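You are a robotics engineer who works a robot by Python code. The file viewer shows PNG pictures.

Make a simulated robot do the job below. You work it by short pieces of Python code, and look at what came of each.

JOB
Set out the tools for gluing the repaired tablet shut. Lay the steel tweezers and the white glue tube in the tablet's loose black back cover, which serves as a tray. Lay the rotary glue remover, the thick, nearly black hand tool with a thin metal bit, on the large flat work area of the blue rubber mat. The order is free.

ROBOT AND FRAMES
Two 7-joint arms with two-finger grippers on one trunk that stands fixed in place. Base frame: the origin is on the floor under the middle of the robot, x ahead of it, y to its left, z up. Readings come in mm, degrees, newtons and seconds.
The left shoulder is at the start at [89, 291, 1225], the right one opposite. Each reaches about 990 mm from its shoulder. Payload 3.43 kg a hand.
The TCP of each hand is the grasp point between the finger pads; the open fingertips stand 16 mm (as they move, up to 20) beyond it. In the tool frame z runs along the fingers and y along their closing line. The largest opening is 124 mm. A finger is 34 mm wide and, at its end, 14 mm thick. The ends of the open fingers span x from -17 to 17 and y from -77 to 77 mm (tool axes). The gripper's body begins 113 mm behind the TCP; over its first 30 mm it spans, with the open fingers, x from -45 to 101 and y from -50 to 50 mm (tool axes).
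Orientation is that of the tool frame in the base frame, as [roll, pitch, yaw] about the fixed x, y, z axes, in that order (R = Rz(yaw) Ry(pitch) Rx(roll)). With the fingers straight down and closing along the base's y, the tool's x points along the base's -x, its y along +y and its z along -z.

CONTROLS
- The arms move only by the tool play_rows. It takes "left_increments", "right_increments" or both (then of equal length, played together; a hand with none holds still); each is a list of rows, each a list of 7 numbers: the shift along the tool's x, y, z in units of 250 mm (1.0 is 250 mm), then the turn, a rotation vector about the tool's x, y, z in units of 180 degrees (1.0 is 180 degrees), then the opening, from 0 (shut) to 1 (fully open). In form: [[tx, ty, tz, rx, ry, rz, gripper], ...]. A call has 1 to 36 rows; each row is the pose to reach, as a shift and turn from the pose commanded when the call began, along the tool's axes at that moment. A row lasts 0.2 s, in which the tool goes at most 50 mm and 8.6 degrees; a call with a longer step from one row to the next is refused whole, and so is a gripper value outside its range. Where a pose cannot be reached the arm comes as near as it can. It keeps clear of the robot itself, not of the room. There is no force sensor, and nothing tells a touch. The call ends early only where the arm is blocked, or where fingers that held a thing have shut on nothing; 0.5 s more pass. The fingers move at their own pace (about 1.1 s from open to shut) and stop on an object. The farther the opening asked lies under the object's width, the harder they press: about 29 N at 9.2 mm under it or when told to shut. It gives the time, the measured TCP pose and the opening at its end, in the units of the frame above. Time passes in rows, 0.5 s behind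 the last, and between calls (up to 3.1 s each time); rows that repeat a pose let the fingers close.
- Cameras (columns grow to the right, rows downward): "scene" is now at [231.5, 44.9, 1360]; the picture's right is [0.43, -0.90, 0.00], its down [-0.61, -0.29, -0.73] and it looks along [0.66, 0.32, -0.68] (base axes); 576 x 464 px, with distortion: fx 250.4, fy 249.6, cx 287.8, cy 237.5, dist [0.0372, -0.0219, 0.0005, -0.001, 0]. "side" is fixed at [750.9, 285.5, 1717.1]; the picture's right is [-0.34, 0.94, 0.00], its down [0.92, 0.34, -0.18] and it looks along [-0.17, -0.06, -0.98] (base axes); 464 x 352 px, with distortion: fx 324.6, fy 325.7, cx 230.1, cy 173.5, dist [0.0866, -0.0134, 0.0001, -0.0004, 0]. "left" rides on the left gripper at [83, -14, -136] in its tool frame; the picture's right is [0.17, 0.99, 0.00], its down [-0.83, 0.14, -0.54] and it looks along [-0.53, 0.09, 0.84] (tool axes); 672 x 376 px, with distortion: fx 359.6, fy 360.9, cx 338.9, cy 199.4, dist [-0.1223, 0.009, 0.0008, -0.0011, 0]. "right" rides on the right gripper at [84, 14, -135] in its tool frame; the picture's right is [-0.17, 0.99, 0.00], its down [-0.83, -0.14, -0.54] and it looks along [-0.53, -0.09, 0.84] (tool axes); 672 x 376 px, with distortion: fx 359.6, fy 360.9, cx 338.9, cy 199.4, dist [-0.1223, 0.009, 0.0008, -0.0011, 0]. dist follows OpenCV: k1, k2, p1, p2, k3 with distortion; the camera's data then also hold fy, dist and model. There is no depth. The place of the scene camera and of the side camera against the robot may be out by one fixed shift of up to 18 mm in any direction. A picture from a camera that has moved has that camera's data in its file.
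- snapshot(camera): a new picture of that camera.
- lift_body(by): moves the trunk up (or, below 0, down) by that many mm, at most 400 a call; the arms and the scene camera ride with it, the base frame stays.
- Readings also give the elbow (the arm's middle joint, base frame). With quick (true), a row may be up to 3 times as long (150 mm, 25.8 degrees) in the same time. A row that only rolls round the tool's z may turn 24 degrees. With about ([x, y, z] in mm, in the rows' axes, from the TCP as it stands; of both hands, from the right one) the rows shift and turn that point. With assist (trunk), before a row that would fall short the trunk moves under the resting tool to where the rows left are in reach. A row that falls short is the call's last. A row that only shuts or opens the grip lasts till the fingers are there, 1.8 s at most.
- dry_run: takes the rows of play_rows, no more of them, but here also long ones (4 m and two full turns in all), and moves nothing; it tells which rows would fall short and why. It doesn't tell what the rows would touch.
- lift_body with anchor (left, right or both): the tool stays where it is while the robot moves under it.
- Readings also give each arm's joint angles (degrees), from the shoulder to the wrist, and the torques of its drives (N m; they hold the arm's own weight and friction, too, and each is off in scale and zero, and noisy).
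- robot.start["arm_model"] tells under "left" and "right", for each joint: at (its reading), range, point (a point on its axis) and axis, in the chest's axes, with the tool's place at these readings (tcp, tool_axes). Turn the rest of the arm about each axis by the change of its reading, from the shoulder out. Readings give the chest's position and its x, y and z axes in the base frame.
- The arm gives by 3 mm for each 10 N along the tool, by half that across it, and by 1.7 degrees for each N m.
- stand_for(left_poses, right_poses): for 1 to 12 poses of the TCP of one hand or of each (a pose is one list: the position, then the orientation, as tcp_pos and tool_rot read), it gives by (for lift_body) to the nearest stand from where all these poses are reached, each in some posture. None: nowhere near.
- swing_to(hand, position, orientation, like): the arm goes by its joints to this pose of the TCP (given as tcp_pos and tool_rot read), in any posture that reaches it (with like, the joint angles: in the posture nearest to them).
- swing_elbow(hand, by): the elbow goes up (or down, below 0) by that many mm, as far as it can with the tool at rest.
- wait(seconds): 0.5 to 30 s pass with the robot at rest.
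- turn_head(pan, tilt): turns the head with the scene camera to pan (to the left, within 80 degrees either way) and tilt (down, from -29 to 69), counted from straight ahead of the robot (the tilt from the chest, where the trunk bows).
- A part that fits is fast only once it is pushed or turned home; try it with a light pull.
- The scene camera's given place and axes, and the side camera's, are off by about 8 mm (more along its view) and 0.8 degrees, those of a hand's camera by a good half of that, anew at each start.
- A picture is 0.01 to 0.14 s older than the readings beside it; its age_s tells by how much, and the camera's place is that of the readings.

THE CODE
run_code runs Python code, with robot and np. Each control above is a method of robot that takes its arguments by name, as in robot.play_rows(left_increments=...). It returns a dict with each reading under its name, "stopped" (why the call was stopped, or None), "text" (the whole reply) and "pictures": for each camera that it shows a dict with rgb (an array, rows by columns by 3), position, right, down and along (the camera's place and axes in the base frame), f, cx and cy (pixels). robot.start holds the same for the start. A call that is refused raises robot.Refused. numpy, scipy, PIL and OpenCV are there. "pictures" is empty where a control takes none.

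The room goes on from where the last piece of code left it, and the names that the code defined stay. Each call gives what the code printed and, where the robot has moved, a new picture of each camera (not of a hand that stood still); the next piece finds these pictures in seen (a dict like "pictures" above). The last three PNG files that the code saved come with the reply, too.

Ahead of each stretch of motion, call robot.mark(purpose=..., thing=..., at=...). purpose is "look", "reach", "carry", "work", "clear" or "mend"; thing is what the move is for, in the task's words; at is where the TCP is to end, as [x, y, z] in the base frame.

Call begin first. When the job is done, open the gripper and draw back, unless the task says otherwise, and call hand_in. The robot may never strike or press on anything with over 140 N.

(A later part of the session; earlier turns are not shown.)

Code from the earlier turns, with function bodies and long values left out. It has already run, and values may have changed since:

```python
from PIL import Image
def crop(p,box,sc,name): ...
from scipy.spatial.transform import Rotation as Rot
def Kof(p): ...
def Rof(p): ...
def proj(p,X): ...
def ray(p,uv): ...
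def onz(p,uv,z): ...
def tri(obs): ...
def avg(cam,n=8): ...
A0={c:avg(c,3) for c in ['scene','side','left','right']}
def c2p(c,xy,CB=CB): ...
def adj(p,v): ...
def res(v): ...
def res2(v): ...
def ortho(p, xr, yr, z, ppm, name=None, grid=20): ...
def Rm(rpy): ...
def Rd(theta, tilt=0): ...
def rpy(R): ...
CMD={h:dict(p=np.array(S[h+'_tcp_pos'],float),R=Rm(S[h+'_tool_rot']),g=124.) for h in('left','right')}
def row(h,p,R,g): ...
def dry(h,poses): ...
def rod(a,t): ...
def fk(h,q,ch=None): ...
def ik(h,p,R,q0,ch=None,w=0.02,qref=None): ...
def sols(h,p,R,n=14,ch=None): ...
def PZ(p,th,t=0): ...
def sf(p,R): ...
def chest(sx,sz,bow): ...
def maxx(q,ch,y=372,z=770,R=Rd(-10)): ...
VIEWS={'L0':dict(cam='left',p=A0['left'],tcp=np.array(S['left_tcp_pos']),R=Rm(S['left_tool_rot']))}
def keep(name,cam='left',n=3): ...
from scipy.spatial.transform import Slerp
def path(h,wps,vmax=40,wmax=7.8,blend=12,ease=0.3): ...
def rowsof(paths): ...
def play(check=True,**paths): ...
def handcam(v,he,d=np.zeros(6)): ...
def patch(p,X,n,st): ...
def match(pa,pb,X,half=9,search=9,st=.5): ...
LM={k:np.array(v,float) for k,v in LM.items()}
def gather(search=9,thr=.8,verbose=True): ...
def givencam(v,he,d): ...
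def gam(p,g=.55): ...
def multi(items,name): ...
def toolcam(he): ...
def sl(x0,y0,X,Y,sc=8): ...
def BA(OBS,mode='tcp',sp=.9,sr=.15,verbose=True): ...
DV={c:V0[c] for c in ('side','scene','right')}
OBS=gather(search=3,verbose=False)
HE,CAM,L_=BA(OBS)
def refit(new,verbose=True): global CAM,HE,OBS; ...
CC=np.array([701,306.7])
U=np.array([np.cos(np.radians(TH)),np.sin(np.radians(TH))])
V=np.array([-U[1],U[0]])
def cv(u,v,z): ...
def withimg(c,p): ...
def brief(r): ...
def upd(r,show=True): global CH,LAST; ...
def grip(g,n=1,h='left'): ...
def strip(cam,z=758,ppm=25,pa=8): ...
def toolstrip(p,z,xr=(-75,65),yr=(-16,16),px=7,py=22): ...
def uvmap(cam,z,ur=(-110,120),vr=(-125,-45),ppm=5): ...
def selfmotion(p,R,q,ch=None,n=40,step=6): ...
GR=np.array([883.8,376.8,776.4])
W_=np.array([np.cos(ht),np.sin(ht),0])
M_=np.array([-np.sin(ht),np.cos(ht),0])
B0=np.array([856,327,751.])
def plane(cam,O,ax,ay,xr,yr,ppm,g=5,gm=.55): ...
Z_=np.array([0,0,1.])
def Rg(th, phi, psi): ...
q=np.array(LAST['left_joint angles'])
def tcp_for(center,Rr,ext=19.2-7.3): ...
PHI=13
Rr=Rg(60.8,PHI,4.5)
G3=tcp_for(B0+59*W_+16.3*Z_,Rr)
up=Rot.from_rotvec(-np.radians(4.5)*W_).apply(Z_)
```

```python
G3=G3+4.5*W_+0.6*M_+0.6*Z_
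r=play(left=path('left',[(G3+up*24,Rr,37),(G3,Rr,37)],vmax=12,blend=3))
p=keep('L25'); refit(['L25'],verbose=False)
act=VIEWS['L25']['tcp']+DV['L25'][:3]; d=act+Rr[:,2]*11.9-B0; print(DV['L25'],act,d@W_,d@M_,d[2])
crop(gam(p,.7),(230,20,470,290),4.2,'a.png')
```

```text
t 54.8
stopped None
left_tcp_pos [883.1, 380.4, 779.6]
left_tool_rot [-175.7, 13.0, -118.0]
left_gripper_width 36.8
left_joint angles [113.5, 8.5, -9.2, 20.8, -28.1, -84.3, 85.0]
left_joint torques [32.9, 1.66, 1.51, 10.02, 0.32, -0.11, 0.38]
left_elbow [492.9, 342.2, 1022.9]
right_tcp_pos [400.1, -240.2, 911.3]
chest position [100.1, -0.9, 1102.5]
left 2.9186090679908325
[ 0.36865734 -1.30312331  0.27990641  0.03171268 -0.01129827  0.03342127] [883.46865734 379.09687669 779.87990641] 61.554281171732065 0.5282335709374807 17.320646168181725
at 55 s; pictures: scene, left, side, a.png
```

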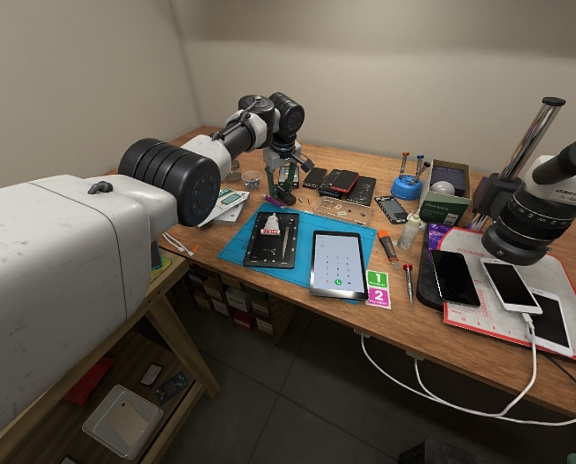

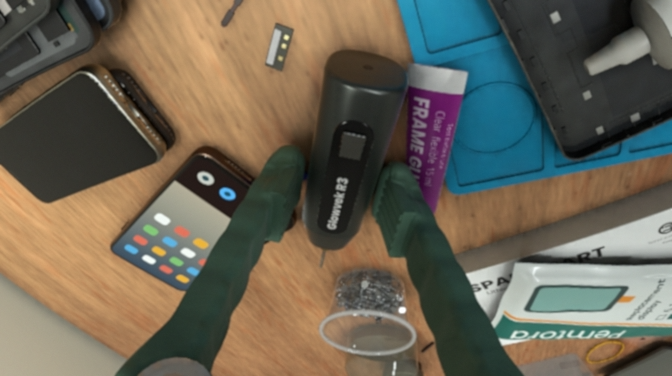

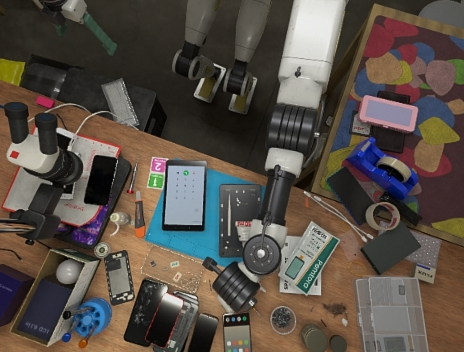

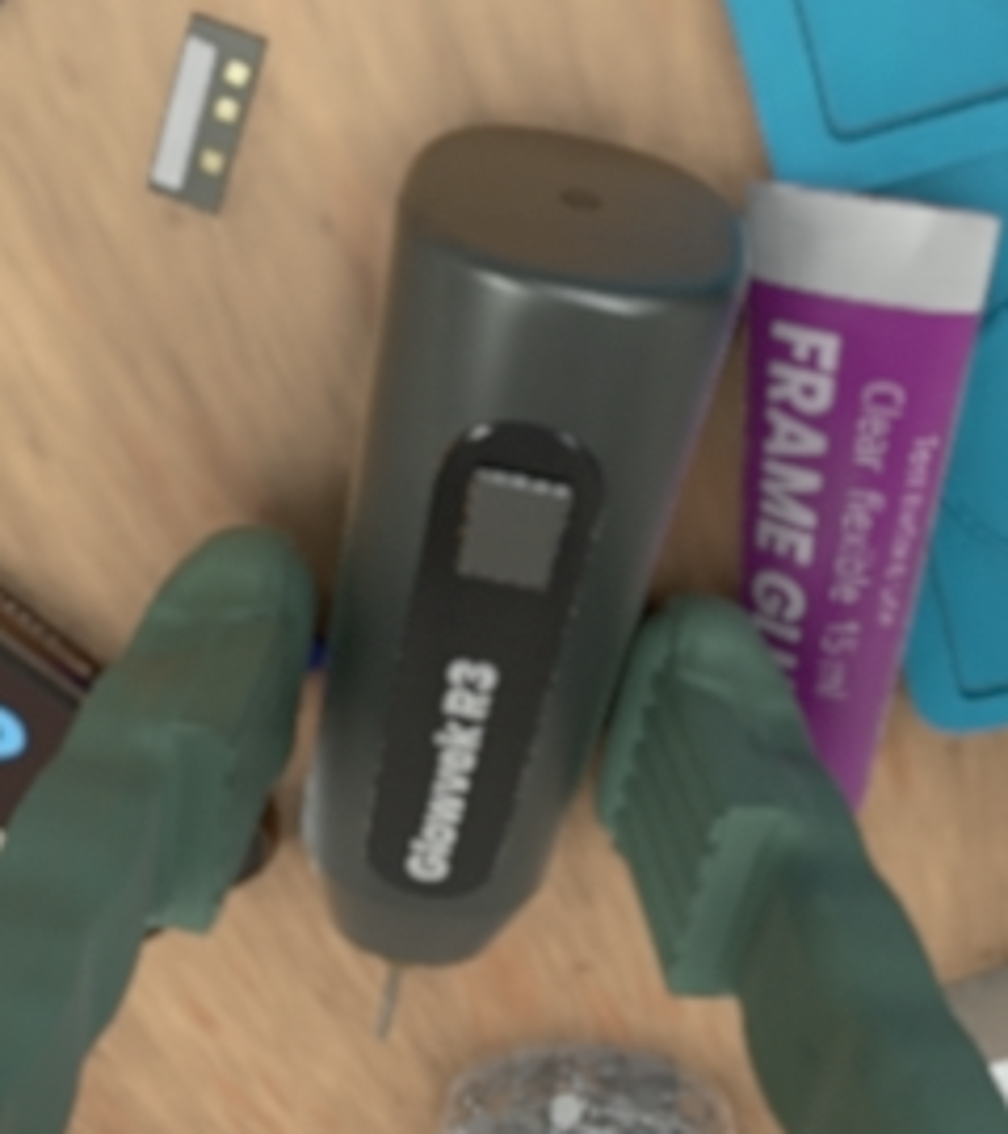

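```python
G3=G3-1.2*Z_
r=play(check=False,left=[(G3,Rr,37)]+[(G3,Rr,0)]*4)
held0=keep('L26'); refit(['L26'],verbose=False)
act=VIEWS['L26']['tcp']+DV['L26'][:3]; d=act+Rr[:,2]*11.9-B0; print(DV['L26'],act,d@W_,d@M_,d[2])
multi([(gam(p,.7),(260,30,440,280),3.6),(gam(held0,.7),(260,30,440,280),3.6)],'a.png')
```

```text
t 56.3
stopped None
left_tcp_pos [884.0, 379.2, 778.6]
left_tool_rot [-175.7, 13.1, -118.0]
left_gripper_width 33.4
left_joint angles [113.4, 8.5, -9.3, 21.0, -28.2, -84.3, 85.1]
left_joint torques [32.38, 1.56, 2.53, 10.47, 0.3, -0.09, 0.4]
left_elbow [491.2, 343.0, 1022.9]
right_tcp_pos [400.0, -240.3, 911.3]
chest position [100.0, -0.9, 1102.5]
left 2.958731116013411
[-0.50950681 -0.28967083  0.51564105  0.03791223  0.04998673  0.01676327] [883.49049319 378.91032917 779.11564105] 61.402092554391366 0.418163558982052 16.556380805823665
at 56 s; pictures: scene, left, side, a.png
```

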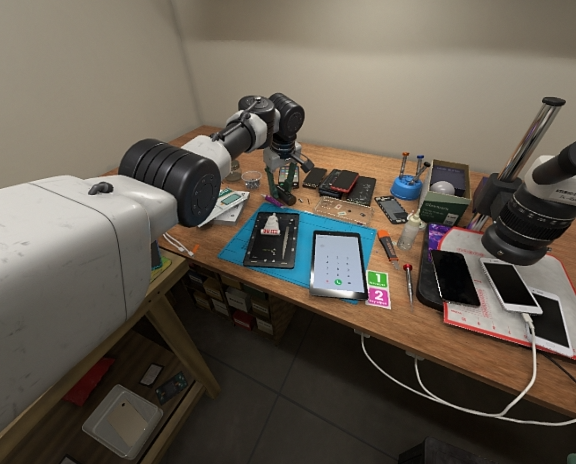

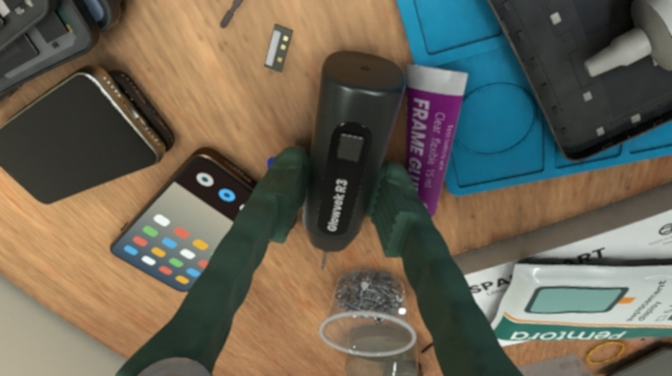

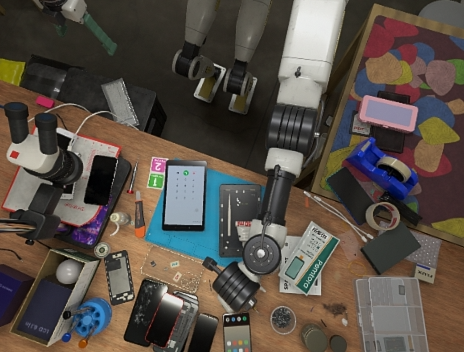

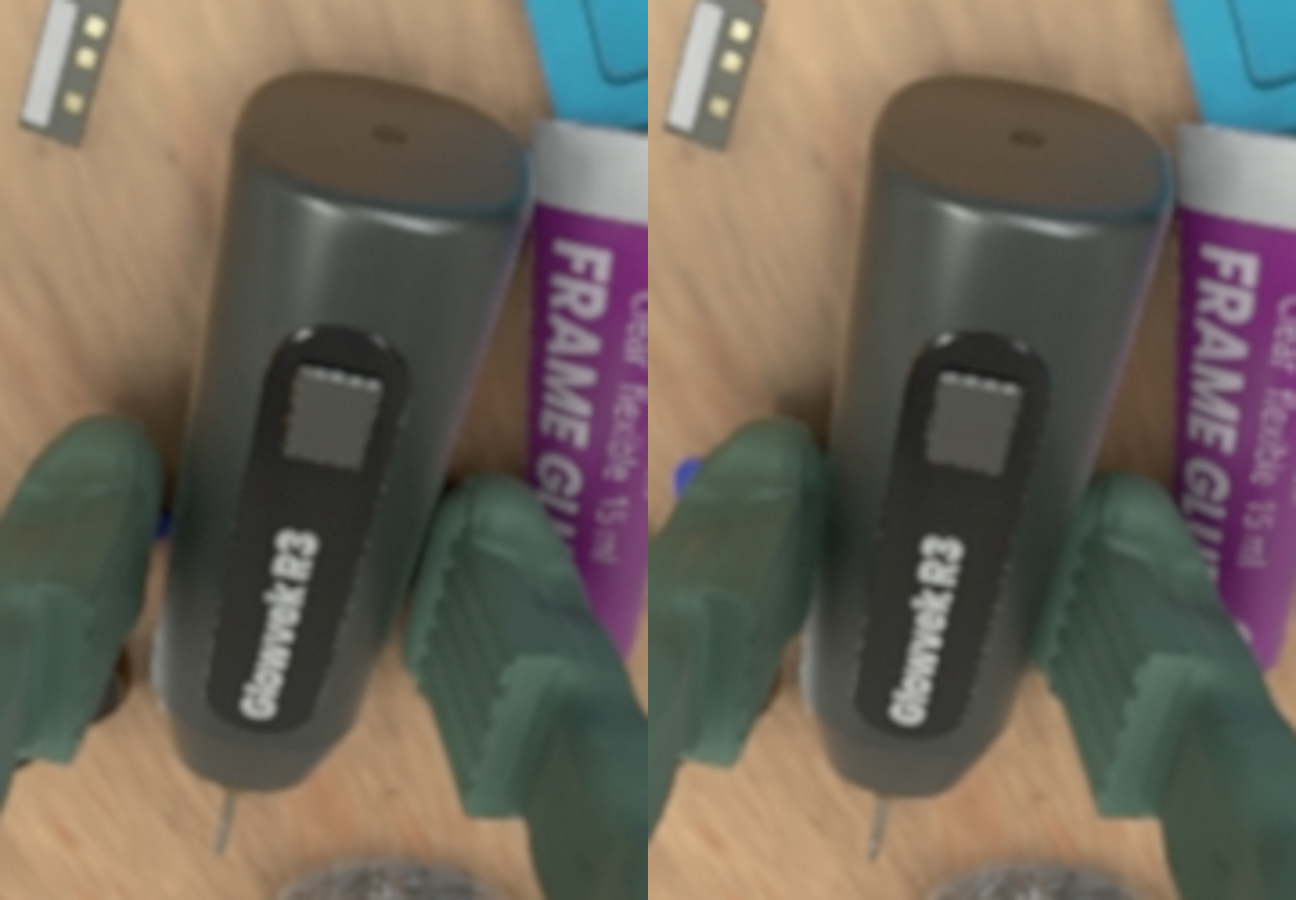

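```python
Rp=Rg(19.4,PHI,0); T3=tcp_for(cv(-25,-81,770.3),Rp); print(T3)
robot.mark(purpose='carry',thing='rotary glue remover',at=[float(x) for x in T3])
r=play(left=path('left',[(G3+18*Z_,Rr,0)],vmax=8))
p=keep('L27')
multi([(gam(held0,.7),(260,30,440,280),3.6),(gam(p,.7),(260,30,440,280),3.6)],'a.png')
q=np.array(LAST['left_joint angles'])
def sim(q1,seq):
    prev=(CMD['left']['p'],CMD['left']['R'],0)
    for p_,R_,b_ in seq:
        sl_=Slerp([0,1],Rot.from_matrix([prev[1],R_]))
        for f_ in np.linspace(0,1,7)[1:]:
            b=prev[2]+(b_-prev[2])*f_; ch=chest(115.6-b*.195,1090+b*.97,38.4-b*.046)
            q1,e=ik('left',prev[0]+(p_-prev[0])*f_,sl_(f_).as_matrix(),q1,ch,w=.004,qref=q1.copy())
        prev=(p_,R_,b_); print('   ',b_,q1.round(),round(e,1),fk('left',q1,ch)[2][3].round())
MID=tcp_for(cv(85,-81,795),Rp); print(MID)
for b in (140,190):
    sim(q,[(G3+32*Z_,Rr,0),(MID,Rp,0),(MID,Rp,b),(T3+22*Z_,Rp,b),(T3,Rp,b),(T3+50*Z_,Rp,b)])
```

```text
[702.24302303 221.12433645 781.89500377]
t 57.4
stopped None
left_tcp_pos [885.0, 379.1, 795.9]
left_tool_rot [-175.7, 13.1, -118.0]
left_gripper_width 33.4
left_joint angles [114.3, 8.5, -8.3, 21.9, -29.2, -86.3, 85.5]
left_joint torques [34.02, 1.03, 1.95, 11.0, 0.42, -0.1, 0.36]
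left_elbow [492.7, 342.8, 1025.7]
right_tcp_pos [400.2, -240.2, 911.2]
chest position [100.2, -0.9, 1102.5]
left 3.1273111499241497
[805.80478296 258.20481487 806.59500377]
    0 [115.   9.  -7.  23. -30. -88.  86.] 0.0 [ 494.  345. 1031.]
    0 [  96.   -7.   16.   62.  -57. -115.   66.] 0.0 [455. 253. 911.]
    140 [ 88.   3.  -8.  44. -46. -85.  68.] 0.0 [ 424.  309. 1035.]
    140 [  69.   -8.    7.   77.  -56. -107.   70.] 0.0 [342. 244. 939.]
    140 [  68.   -5.    4.   74.  -56. -103.   72.] 0.0 [339. 257. 934.]
    140 [  70.  -10.   11.   79.  -56. -112.   67.] 0.0 [347. 228. 946.]
    0 [115.   9.  -7.  23. -30. -88.  86.] 0.0 [ 494.  345. 1031.]
    0 [  96.   -7.   16.   62.  -57. -115.   66.] 0.0 [455. 253. 911.]
    190 [ 87.   4. -15.  33. -36. -74.  62.] 0.0 [ 419.  308. 1093.]
    190 [ 66.  -2.  -2.  70. -51. -96.  72.] 0.0 [331. 279. 983.]
    190 [ 66.   0.  -6.  68. -49. -92.  73.] 0.0 [330. 291. 981.]
    190 [  67.   -4.    2.   73.  -51. -102.   70.] 0.0 [334. 264. 986.]
at 57 s; pictures: scene, left, side, a.png
```

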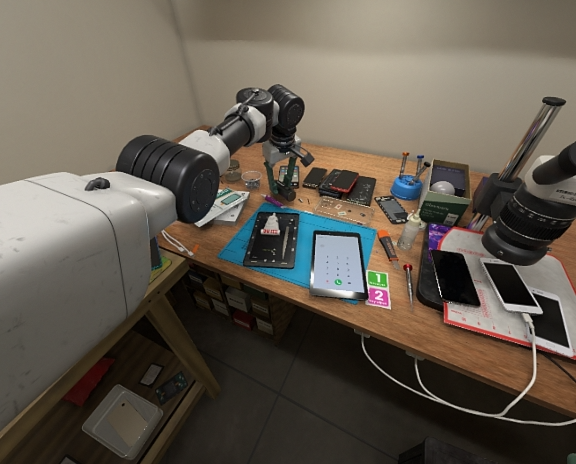

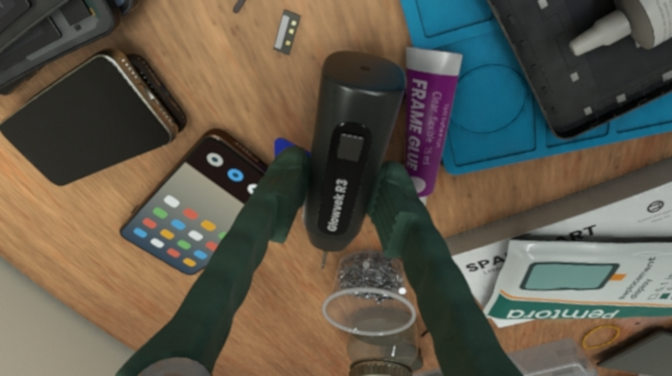

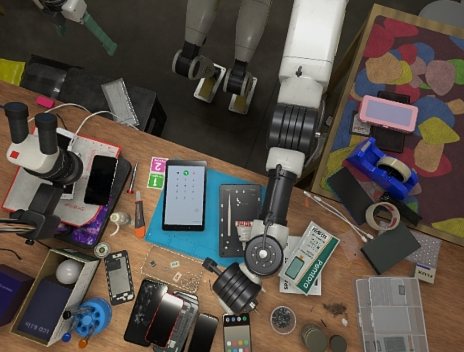

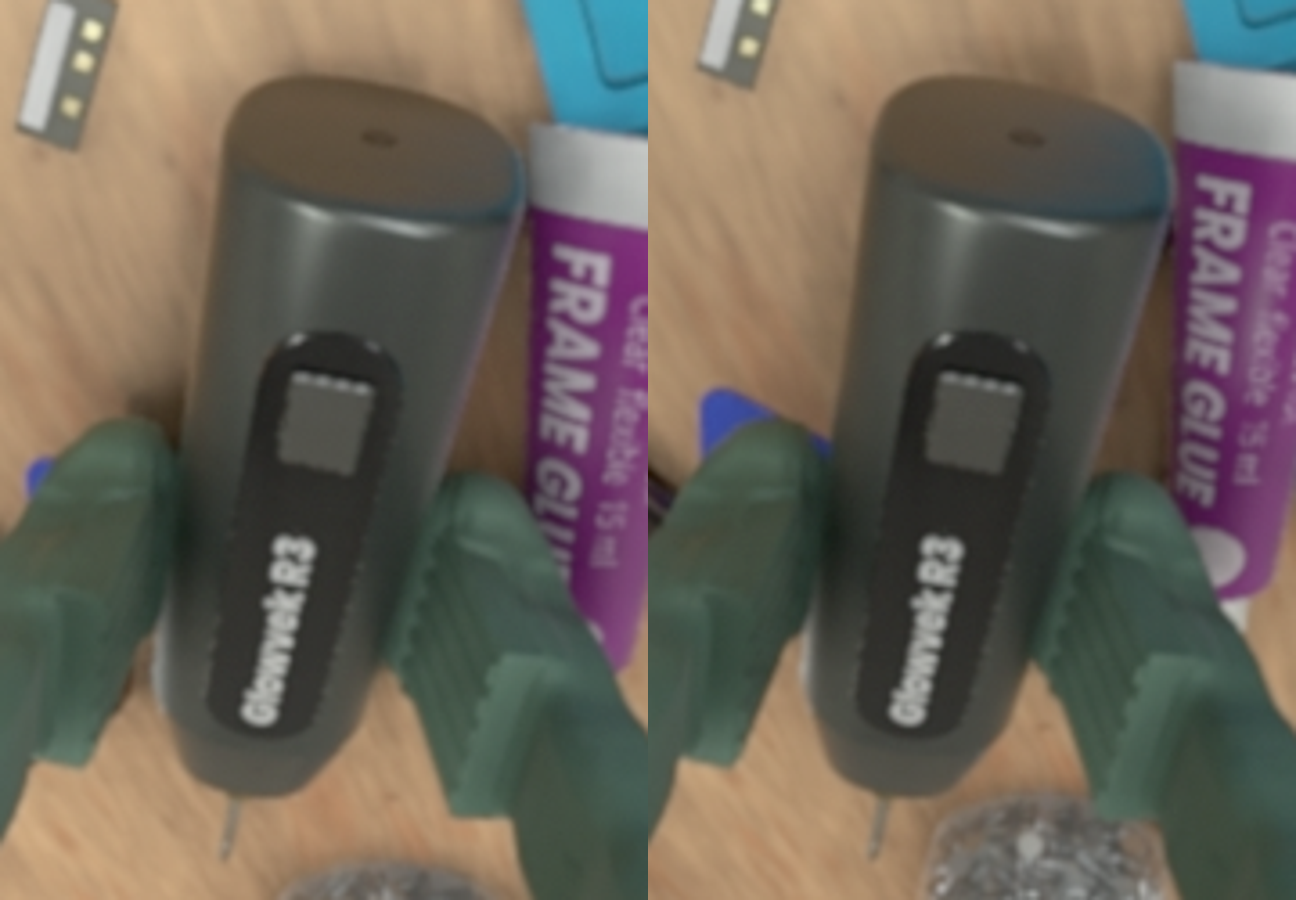

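```python
MID=tcp_for(cv(102,-81,793),Rp)
r=play(left=path('left',[(G3+[-6,-12,32],Rg(57,PHI,4.2),0),(MID,Rp,0)],vmax=20,wmax=6,blend=6))
```

```text
t 60.0
stopped None
left_tcp_pos [820.7, 263.3, 803.5]
left_tool_rot [-180.0, 13.0, -160.6]
left_gripper_width 33.4
left_joint angles [101.1, -4.6, 17.2, 50.5, -68.0, -111.9, 77.5]
left_joint torques [32.63, 0.25, -0.38, 9.44, 0.25, -0.07, 0.3]
left_elbow [468.9, 270.0, 940.1]
right_tcp_pos [400.2, -240.2, 911.3]
chest position [100.1, -0.8, 1102.6]
at 60 s; pictures: scene, left, side
```

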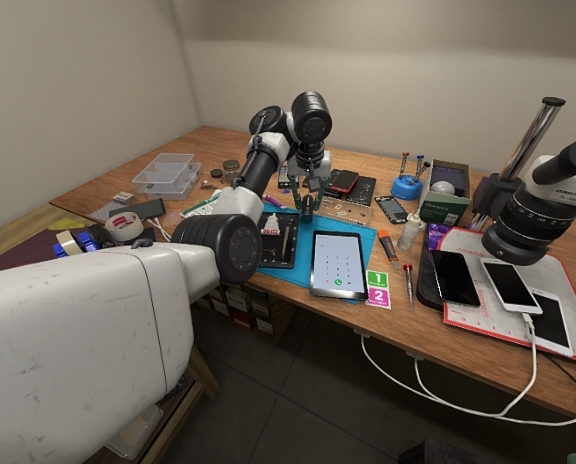

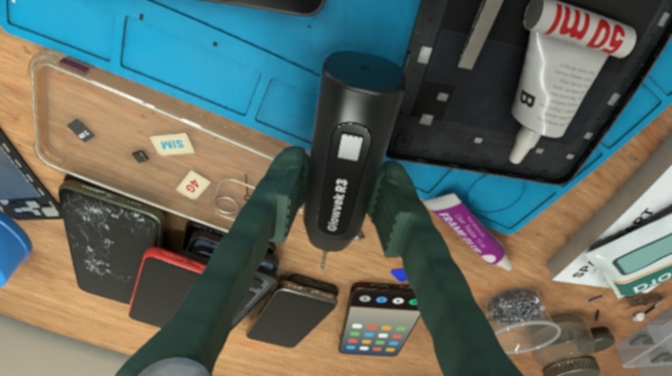

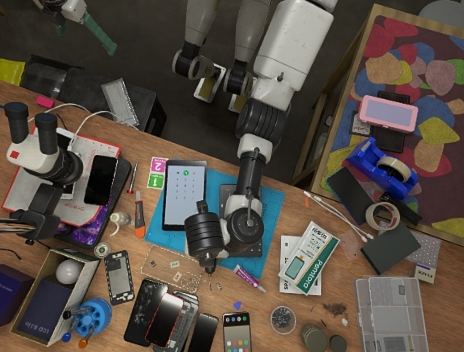

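```python
p=keep('L28')
r=robot.lift_body(by=165,anchor='left'); upd(r)
p=keep('L29')
dry('left',[(T3+18*Z_,Rp),(T3,Rp),(T3+45*Z_,Rp)])
```

```text
left 2.738897909682322
t 63.1
stopped None
left_tcp_pos [820.2, 262.2, 803.2]
left_tool_rot [-179.8, 12.9, -160.4]
left_gripper_width 33.4
left_joint angles [92.2, 4.3, -16.8, 28.6, -41.4, -72.9, 66.9]
left_joint torques [32.47, 1.07, 3.9, 11.13, 0.18, -0.21, 0.44]
left_elbow [436.8, 309.4, 1093.2]
right_tcp_pos [399.9, -239.5, 1074.4]
chest position [69.4, -0.2, 1259.0]
left 6.221228676637679
every row is in reach
at 63 s; pictures: scene, right, side
```

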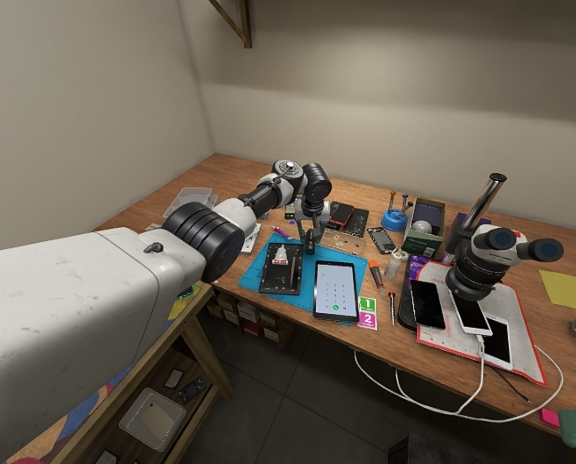

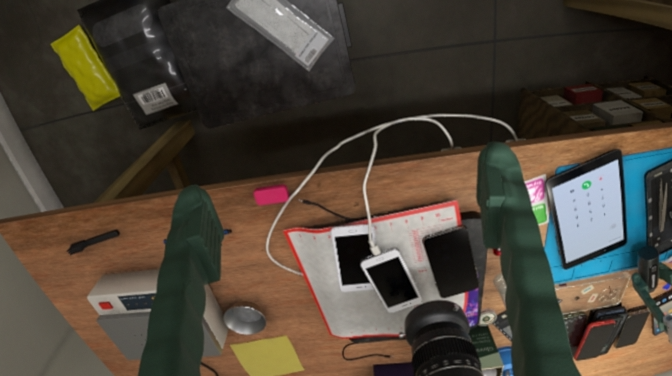

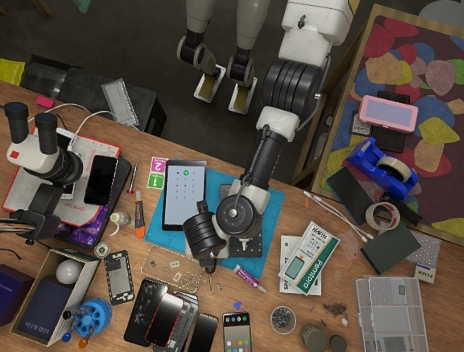

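```python
T3=tcp_for(cv(-32,-81,770.3),Rp)
robot.mark(purpose='carry',thing='rotary glue remover',at=[float(x) for x in T3])
r=play(left=path('left',[(T3+np.r_[U*25,19],Rp,0),(T3+12*Z_,Rp,0)],vmax=22,blend=6))
p=keep('L30')
for n,X in [('msp',cv(36,-107,752)),('msp2',np.array([806,183,752.])),('kb6',np.array([720,172,759.7]))]: LM[n]=X
refit(['L28','L29','L30','L27'],verbose=False)
def where(k):
    v=VIEWS[k]; R_=Rot.from_rotvec(np.radians(DV[k][3:])).as_matrix()@v['R']; t=v['tcp']+DV[k][:3]; return t,R_
t0,R0=where('L26'); rel=lambda X:R0.T@(X-t0)
TOOLPTS={'butt_bot':rel(B0+0*W_-0.5*M_),'nose_bot':rel(B0+80*W_+.5*M_),'bit':rel(B0+135*W_+16*Z_+1*M_)}
def report(k):
    t,R_=where(k); print('n',sum(k in o for o in OBS.values()),'act-cmd',(t-CMD['left']['p']).round(1))
    for n,x in list(TOOLPTS.items())+[('Ltip',np.array([10,24.5,12])),('Rtip',np.array([10,-24.5,12]))]:
        X=t+R_@x-(7.3*Z_ if 'tip' in n else 0); print(n,'u %.1f v %.1f z %.1f'%((X[:2]-CC)@U,(X[:2]-CC)@V,X[2]))
report('L30'); print([(k,LM[k].round(1)) for k in('msp','msp2','kb6','scr1','d3')])
Image.fromarray(np.hstack([uvmap(CAM[k],759.7,vr=(-125,-35)) for k in ('L30','L21','L2')])).save('b.png')
```

```text
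t 65.3
stopped None
left_tcp_pos [693.9, 218.4, 794.3]
left_tool_rot [-179.8, 12.9, -160.4]
left_gripper_width 33.4
left_joint angles [67.0, -5.7, 5.9, 71.7, -66.8, -102.9, 82.2]
left_joint torques [25.59, -2.32, 0.05, 9.71, 0.29, -0.24, 0.41]
left_elbow [335.9, 257.6, 957.0]
right_tcp_pos [400.2, -239.0, 1075.2]
chest position [69.2, -0.2, 1259.2]
left 2.5216462081343964
n 20 act-cmd [-2.1 -1.3  0. ]
butt_bot u -96.0 v -80.7 z 765.9
nose_bot u -16.0 v -80.3 z 765.8
bit u 39.1 v -81.3 z 781.6
Ltip u -44.1 v -57.0 z 772.6
Rtip u -44.2 v -106.0 z 772.7
[('msp', array([770.5, 218.6, 752.6])), ('msp2', array([804.6, 185. , 753.3])), ('kb6', array([719.2, 173. , 760.9])), ('scr1', array([752.6, 202.4, 760.1])), ('d3', array([671.6, 251.3, 754.9]))]
at 65 s; pictures: scene, left, side, b.png
```

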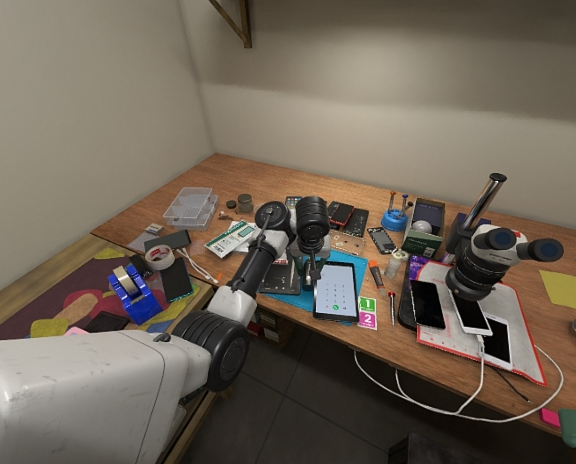

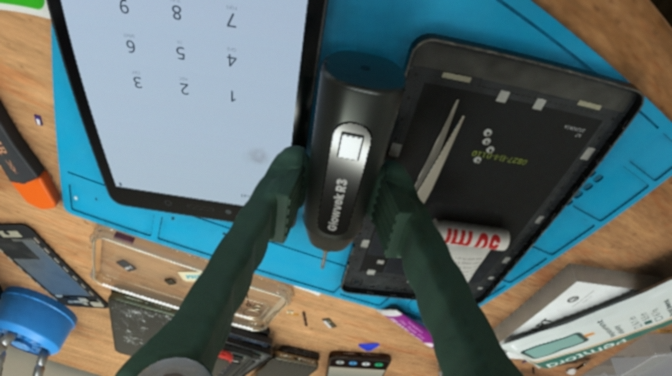

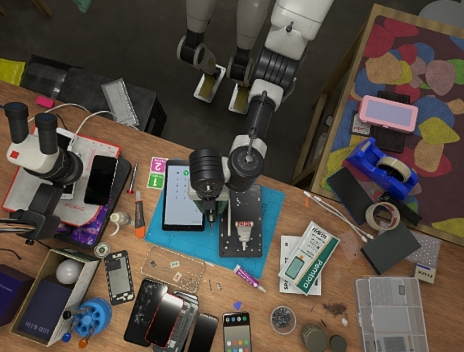

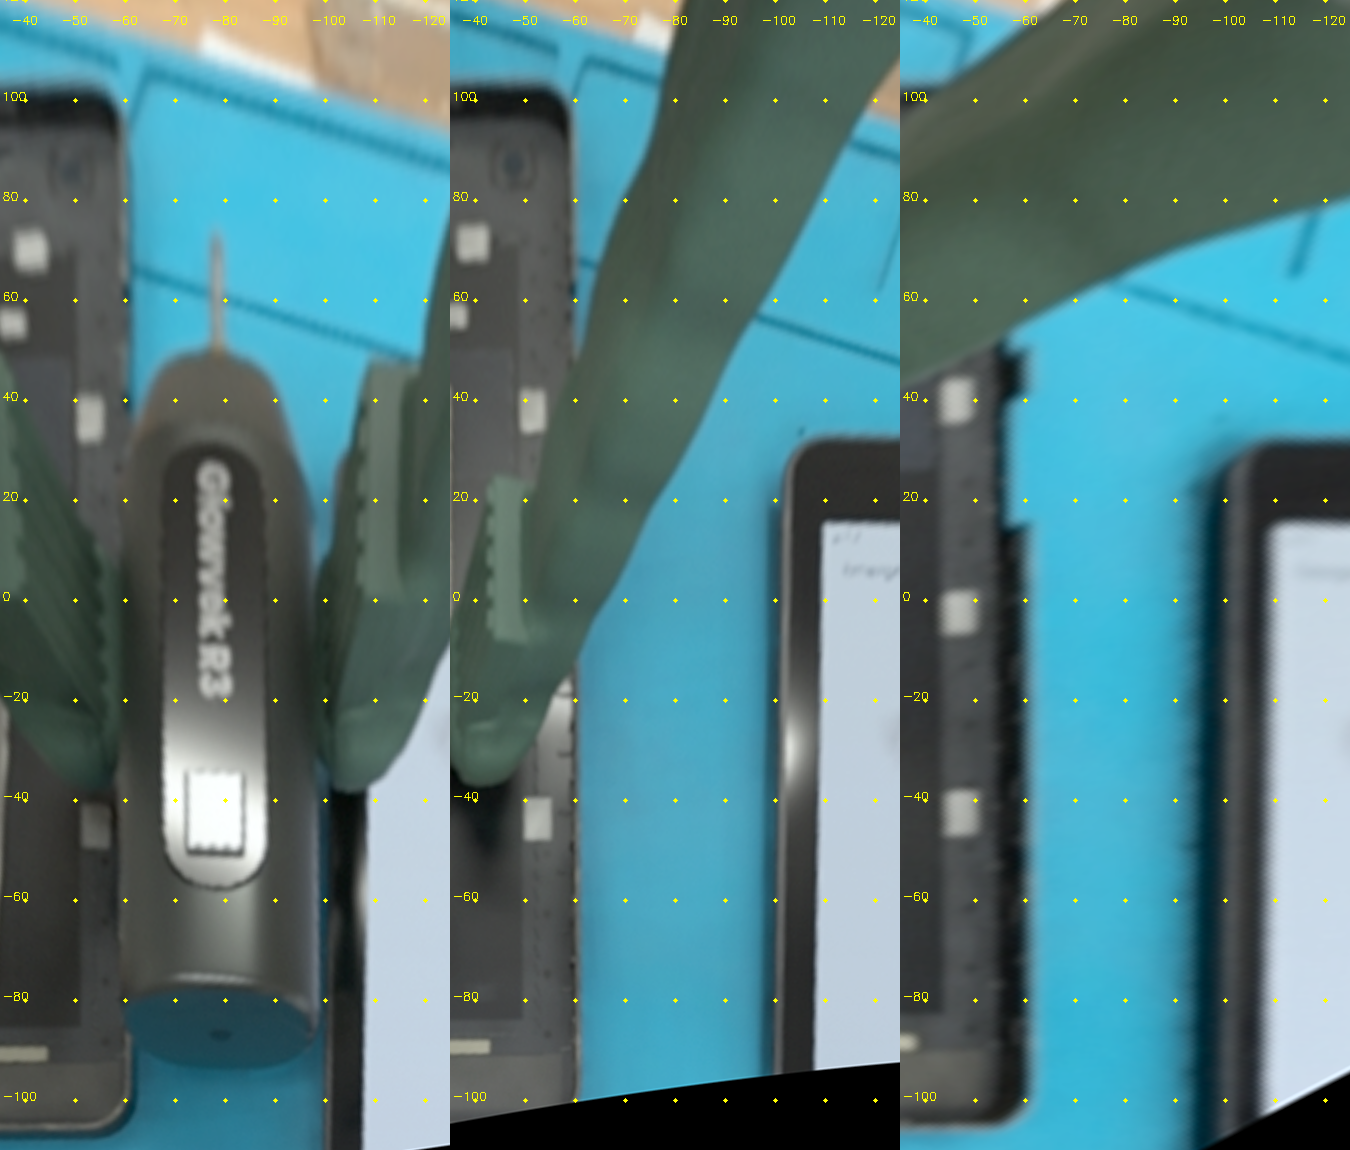

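```python
c=CMD['left']['p']; T3=c+np.r_[U*3+V*.4,-11.8]
r=play(left=path('left',[(T3,Rp,0)],vmax=6))
p=keep('L31'); refit(['L31'],verbose=False); report('L31'); print(LM['scr1'],LM['kb5'],LM['msp'])
```

```text
t 66.2
stopped None
left_tcp_pos [697.8, 218.4, 781.0]
left_tool_rot [179.9, 12.9, -160.4]
left_gripper_width 33.4
left_joint angles [67.3, -3.5, 2.7, 69.6, -65.6, -99.4, 83.4]
left_joint torques [24.62, -1.28, 1.26, 10.05, 0.1, -0.05, 0.39]
left_elbow [342.4, 267.8, 960.8]
right_tcp_pos [400.2, -238.9, 1075.4]
chest position [69.1, -0.1, 1259.2]
left 4.073378525525081
n 15 act-cmd [-1.3 -1.6  0.9]
butt_bot u -92.4 v -80.9 z 755.1
nose_bot u -12.4 v -80.4 z 754.8
bit u 42.7 v -81.4 z 770.6
Ltip u -40.5 v -57.2 z 761.8
Rtip u -40.6 v -106.2 z 761.8
[752.52136533 202.12099438 759.99928719] [661.18873837 120.93945413 760.21208056] [770.69568005 218.30421332 752.54441714]
at 66 s; pictures: scene, left, side
```

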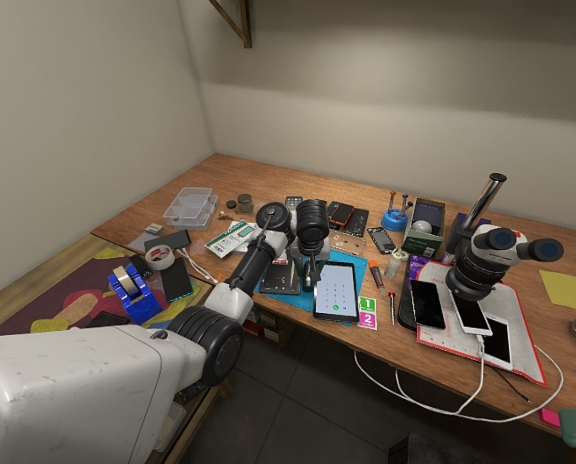

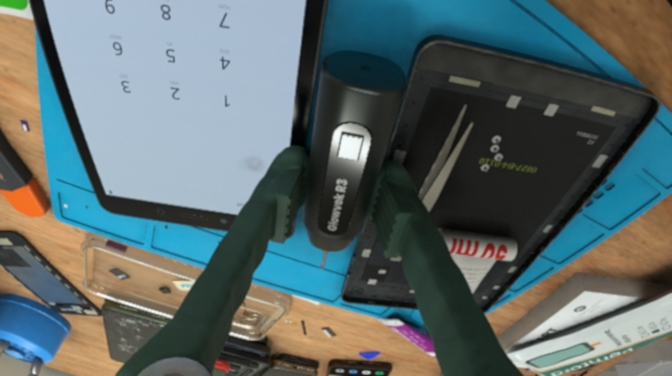

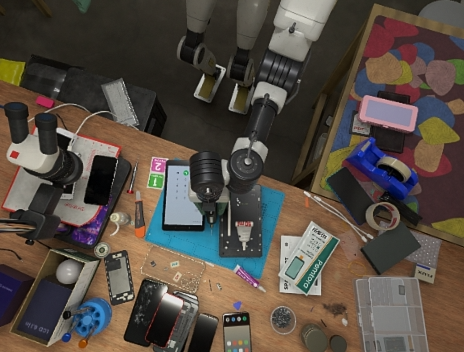

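```python
T3=T3-1.3*Z_
r=play(check=False,left=[(T3,Rp,0),(T3,Rp,0),(T3,Rp,39)])
p2=keep('L32')
multi([(gam(p,.7),(260,20,440,290),3.6),(gam(p2,.7),(260,20,440,290),3.6)],'a.png')
```

```text
t 67.0
stopped None
left_tcp_pos [696.5, 218.3, 782.0]
left_tool_rot [-179.8, 12.9, -160.4]
left_gripper_width 39.0
left_joint angles [67.2, -3.3, 2.5, 69.5, -65.5, -99.0, 83.4]
left_joint torques [23.46, -0.56, 1.21, 9.98, 0.11, -0.45, 0.29]
left_elbow [339.5, 271.8, 956.6]
right_tcp_pos [399.9, -239.1, 1075.2]
chest position [69.1, -0.3, 1259.2]
left 3.36756665454624
at 67 s; pictures: scene, left, side, a.png
```

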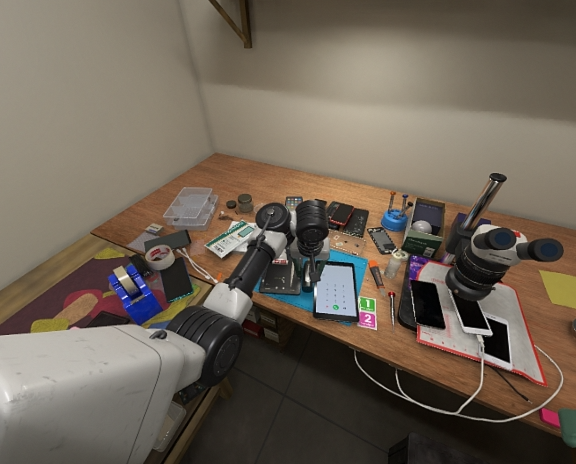

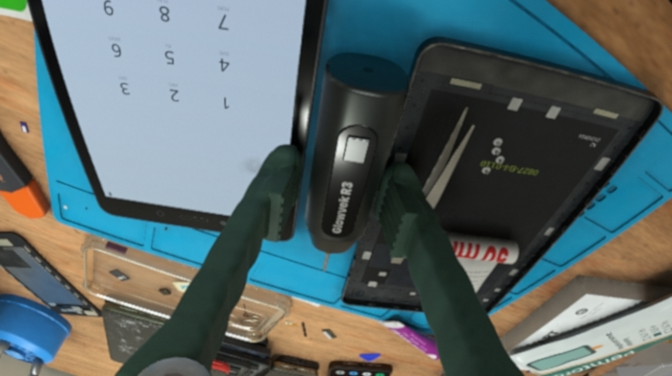

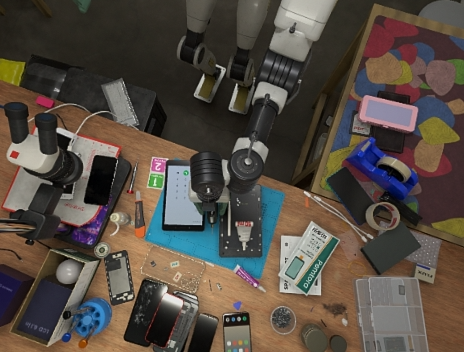

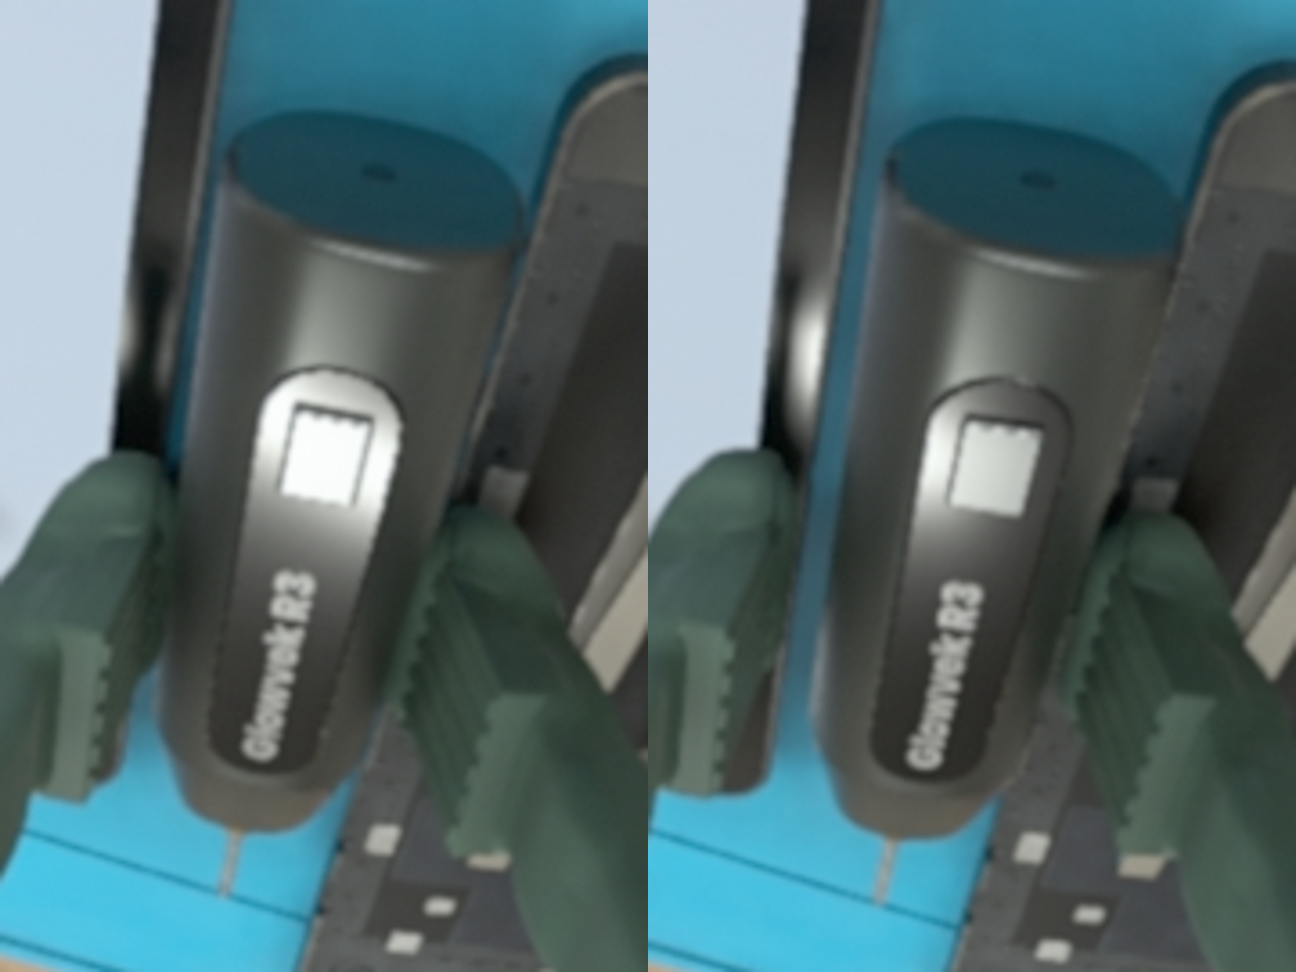

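```python
END=np.array([690,440,900.])
robot.mark(purpose='clear',thing='rotary glue remover',at=[float(x) for x in END])
pl=path('left',[(T3+np.r_[V*2,52],Rg(19.4,PHI+3,0),39),(END,Rd(16,38),124)],vmax=34,blend=9)
pl=[(a,b,39 if a[2]<795 else (50 if a[2]<825 else 124)) for a,b,_ in pl]
print([(a.round().tolist(),g) for a,b,g in pl])
r=play(left=pl)
if r:
    sdE=avg('side',3); scE=avg('scene',3)
    crop(sdE,(110,120,350,352),5,'a.png'); crop(scE,(190,180,420,350),5.5,'b.png')
    multi([(A0['side']['rgb'],(0,80,464,352),1.7),(sdE['rgb'],(0,80,464,352),1.7)],'c.png')
```

```text
[([698.0, 220.0, 785.0], 39), ([698.0, 221.0, 799.0], 50), ([698.0, 222.0, 822.0], 50), ([697.0, 243.0, 839.0], 124), ([696.0, 274.0, 849.0], 124), ([695.0, 306.0, 859.0], 124), ([694.0, 338.0, 869.0], 124), ([692.0, 370.0, 878.0], 124), ([691.0, 400.0, 888.0], 124), ([691.0, 422.0, 895.0], 124), ([690.0, 436.0, 899.0], 124), ([690.0, 440.0, 900.0], 124)]
t 69.9
stopped None
left_tcp_pos [690.0, 439.2, 900.7]
left_tool_rot [179.8, 38.1, -164.2]
left_gripper_width 123.7
left_joint angles [57.9, 4.6, 25.4, 101.3, -68.7, -91.0, 57.1]
left_joint torques [19.89, 5.68, 0.2, 9.43, 0.67, 0.21, 0.41]
left_elbow [285.7, 333.1, 920.6]
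right_tcp_pos [399.7, -238.5, 1074.8]
chest position [69.1, -0.2, 1259.3]
side 0.53750775204789
scene 0.5367991013104654
at 70 s; pictures: scene, left, side, a.png, b.png, c.png
```

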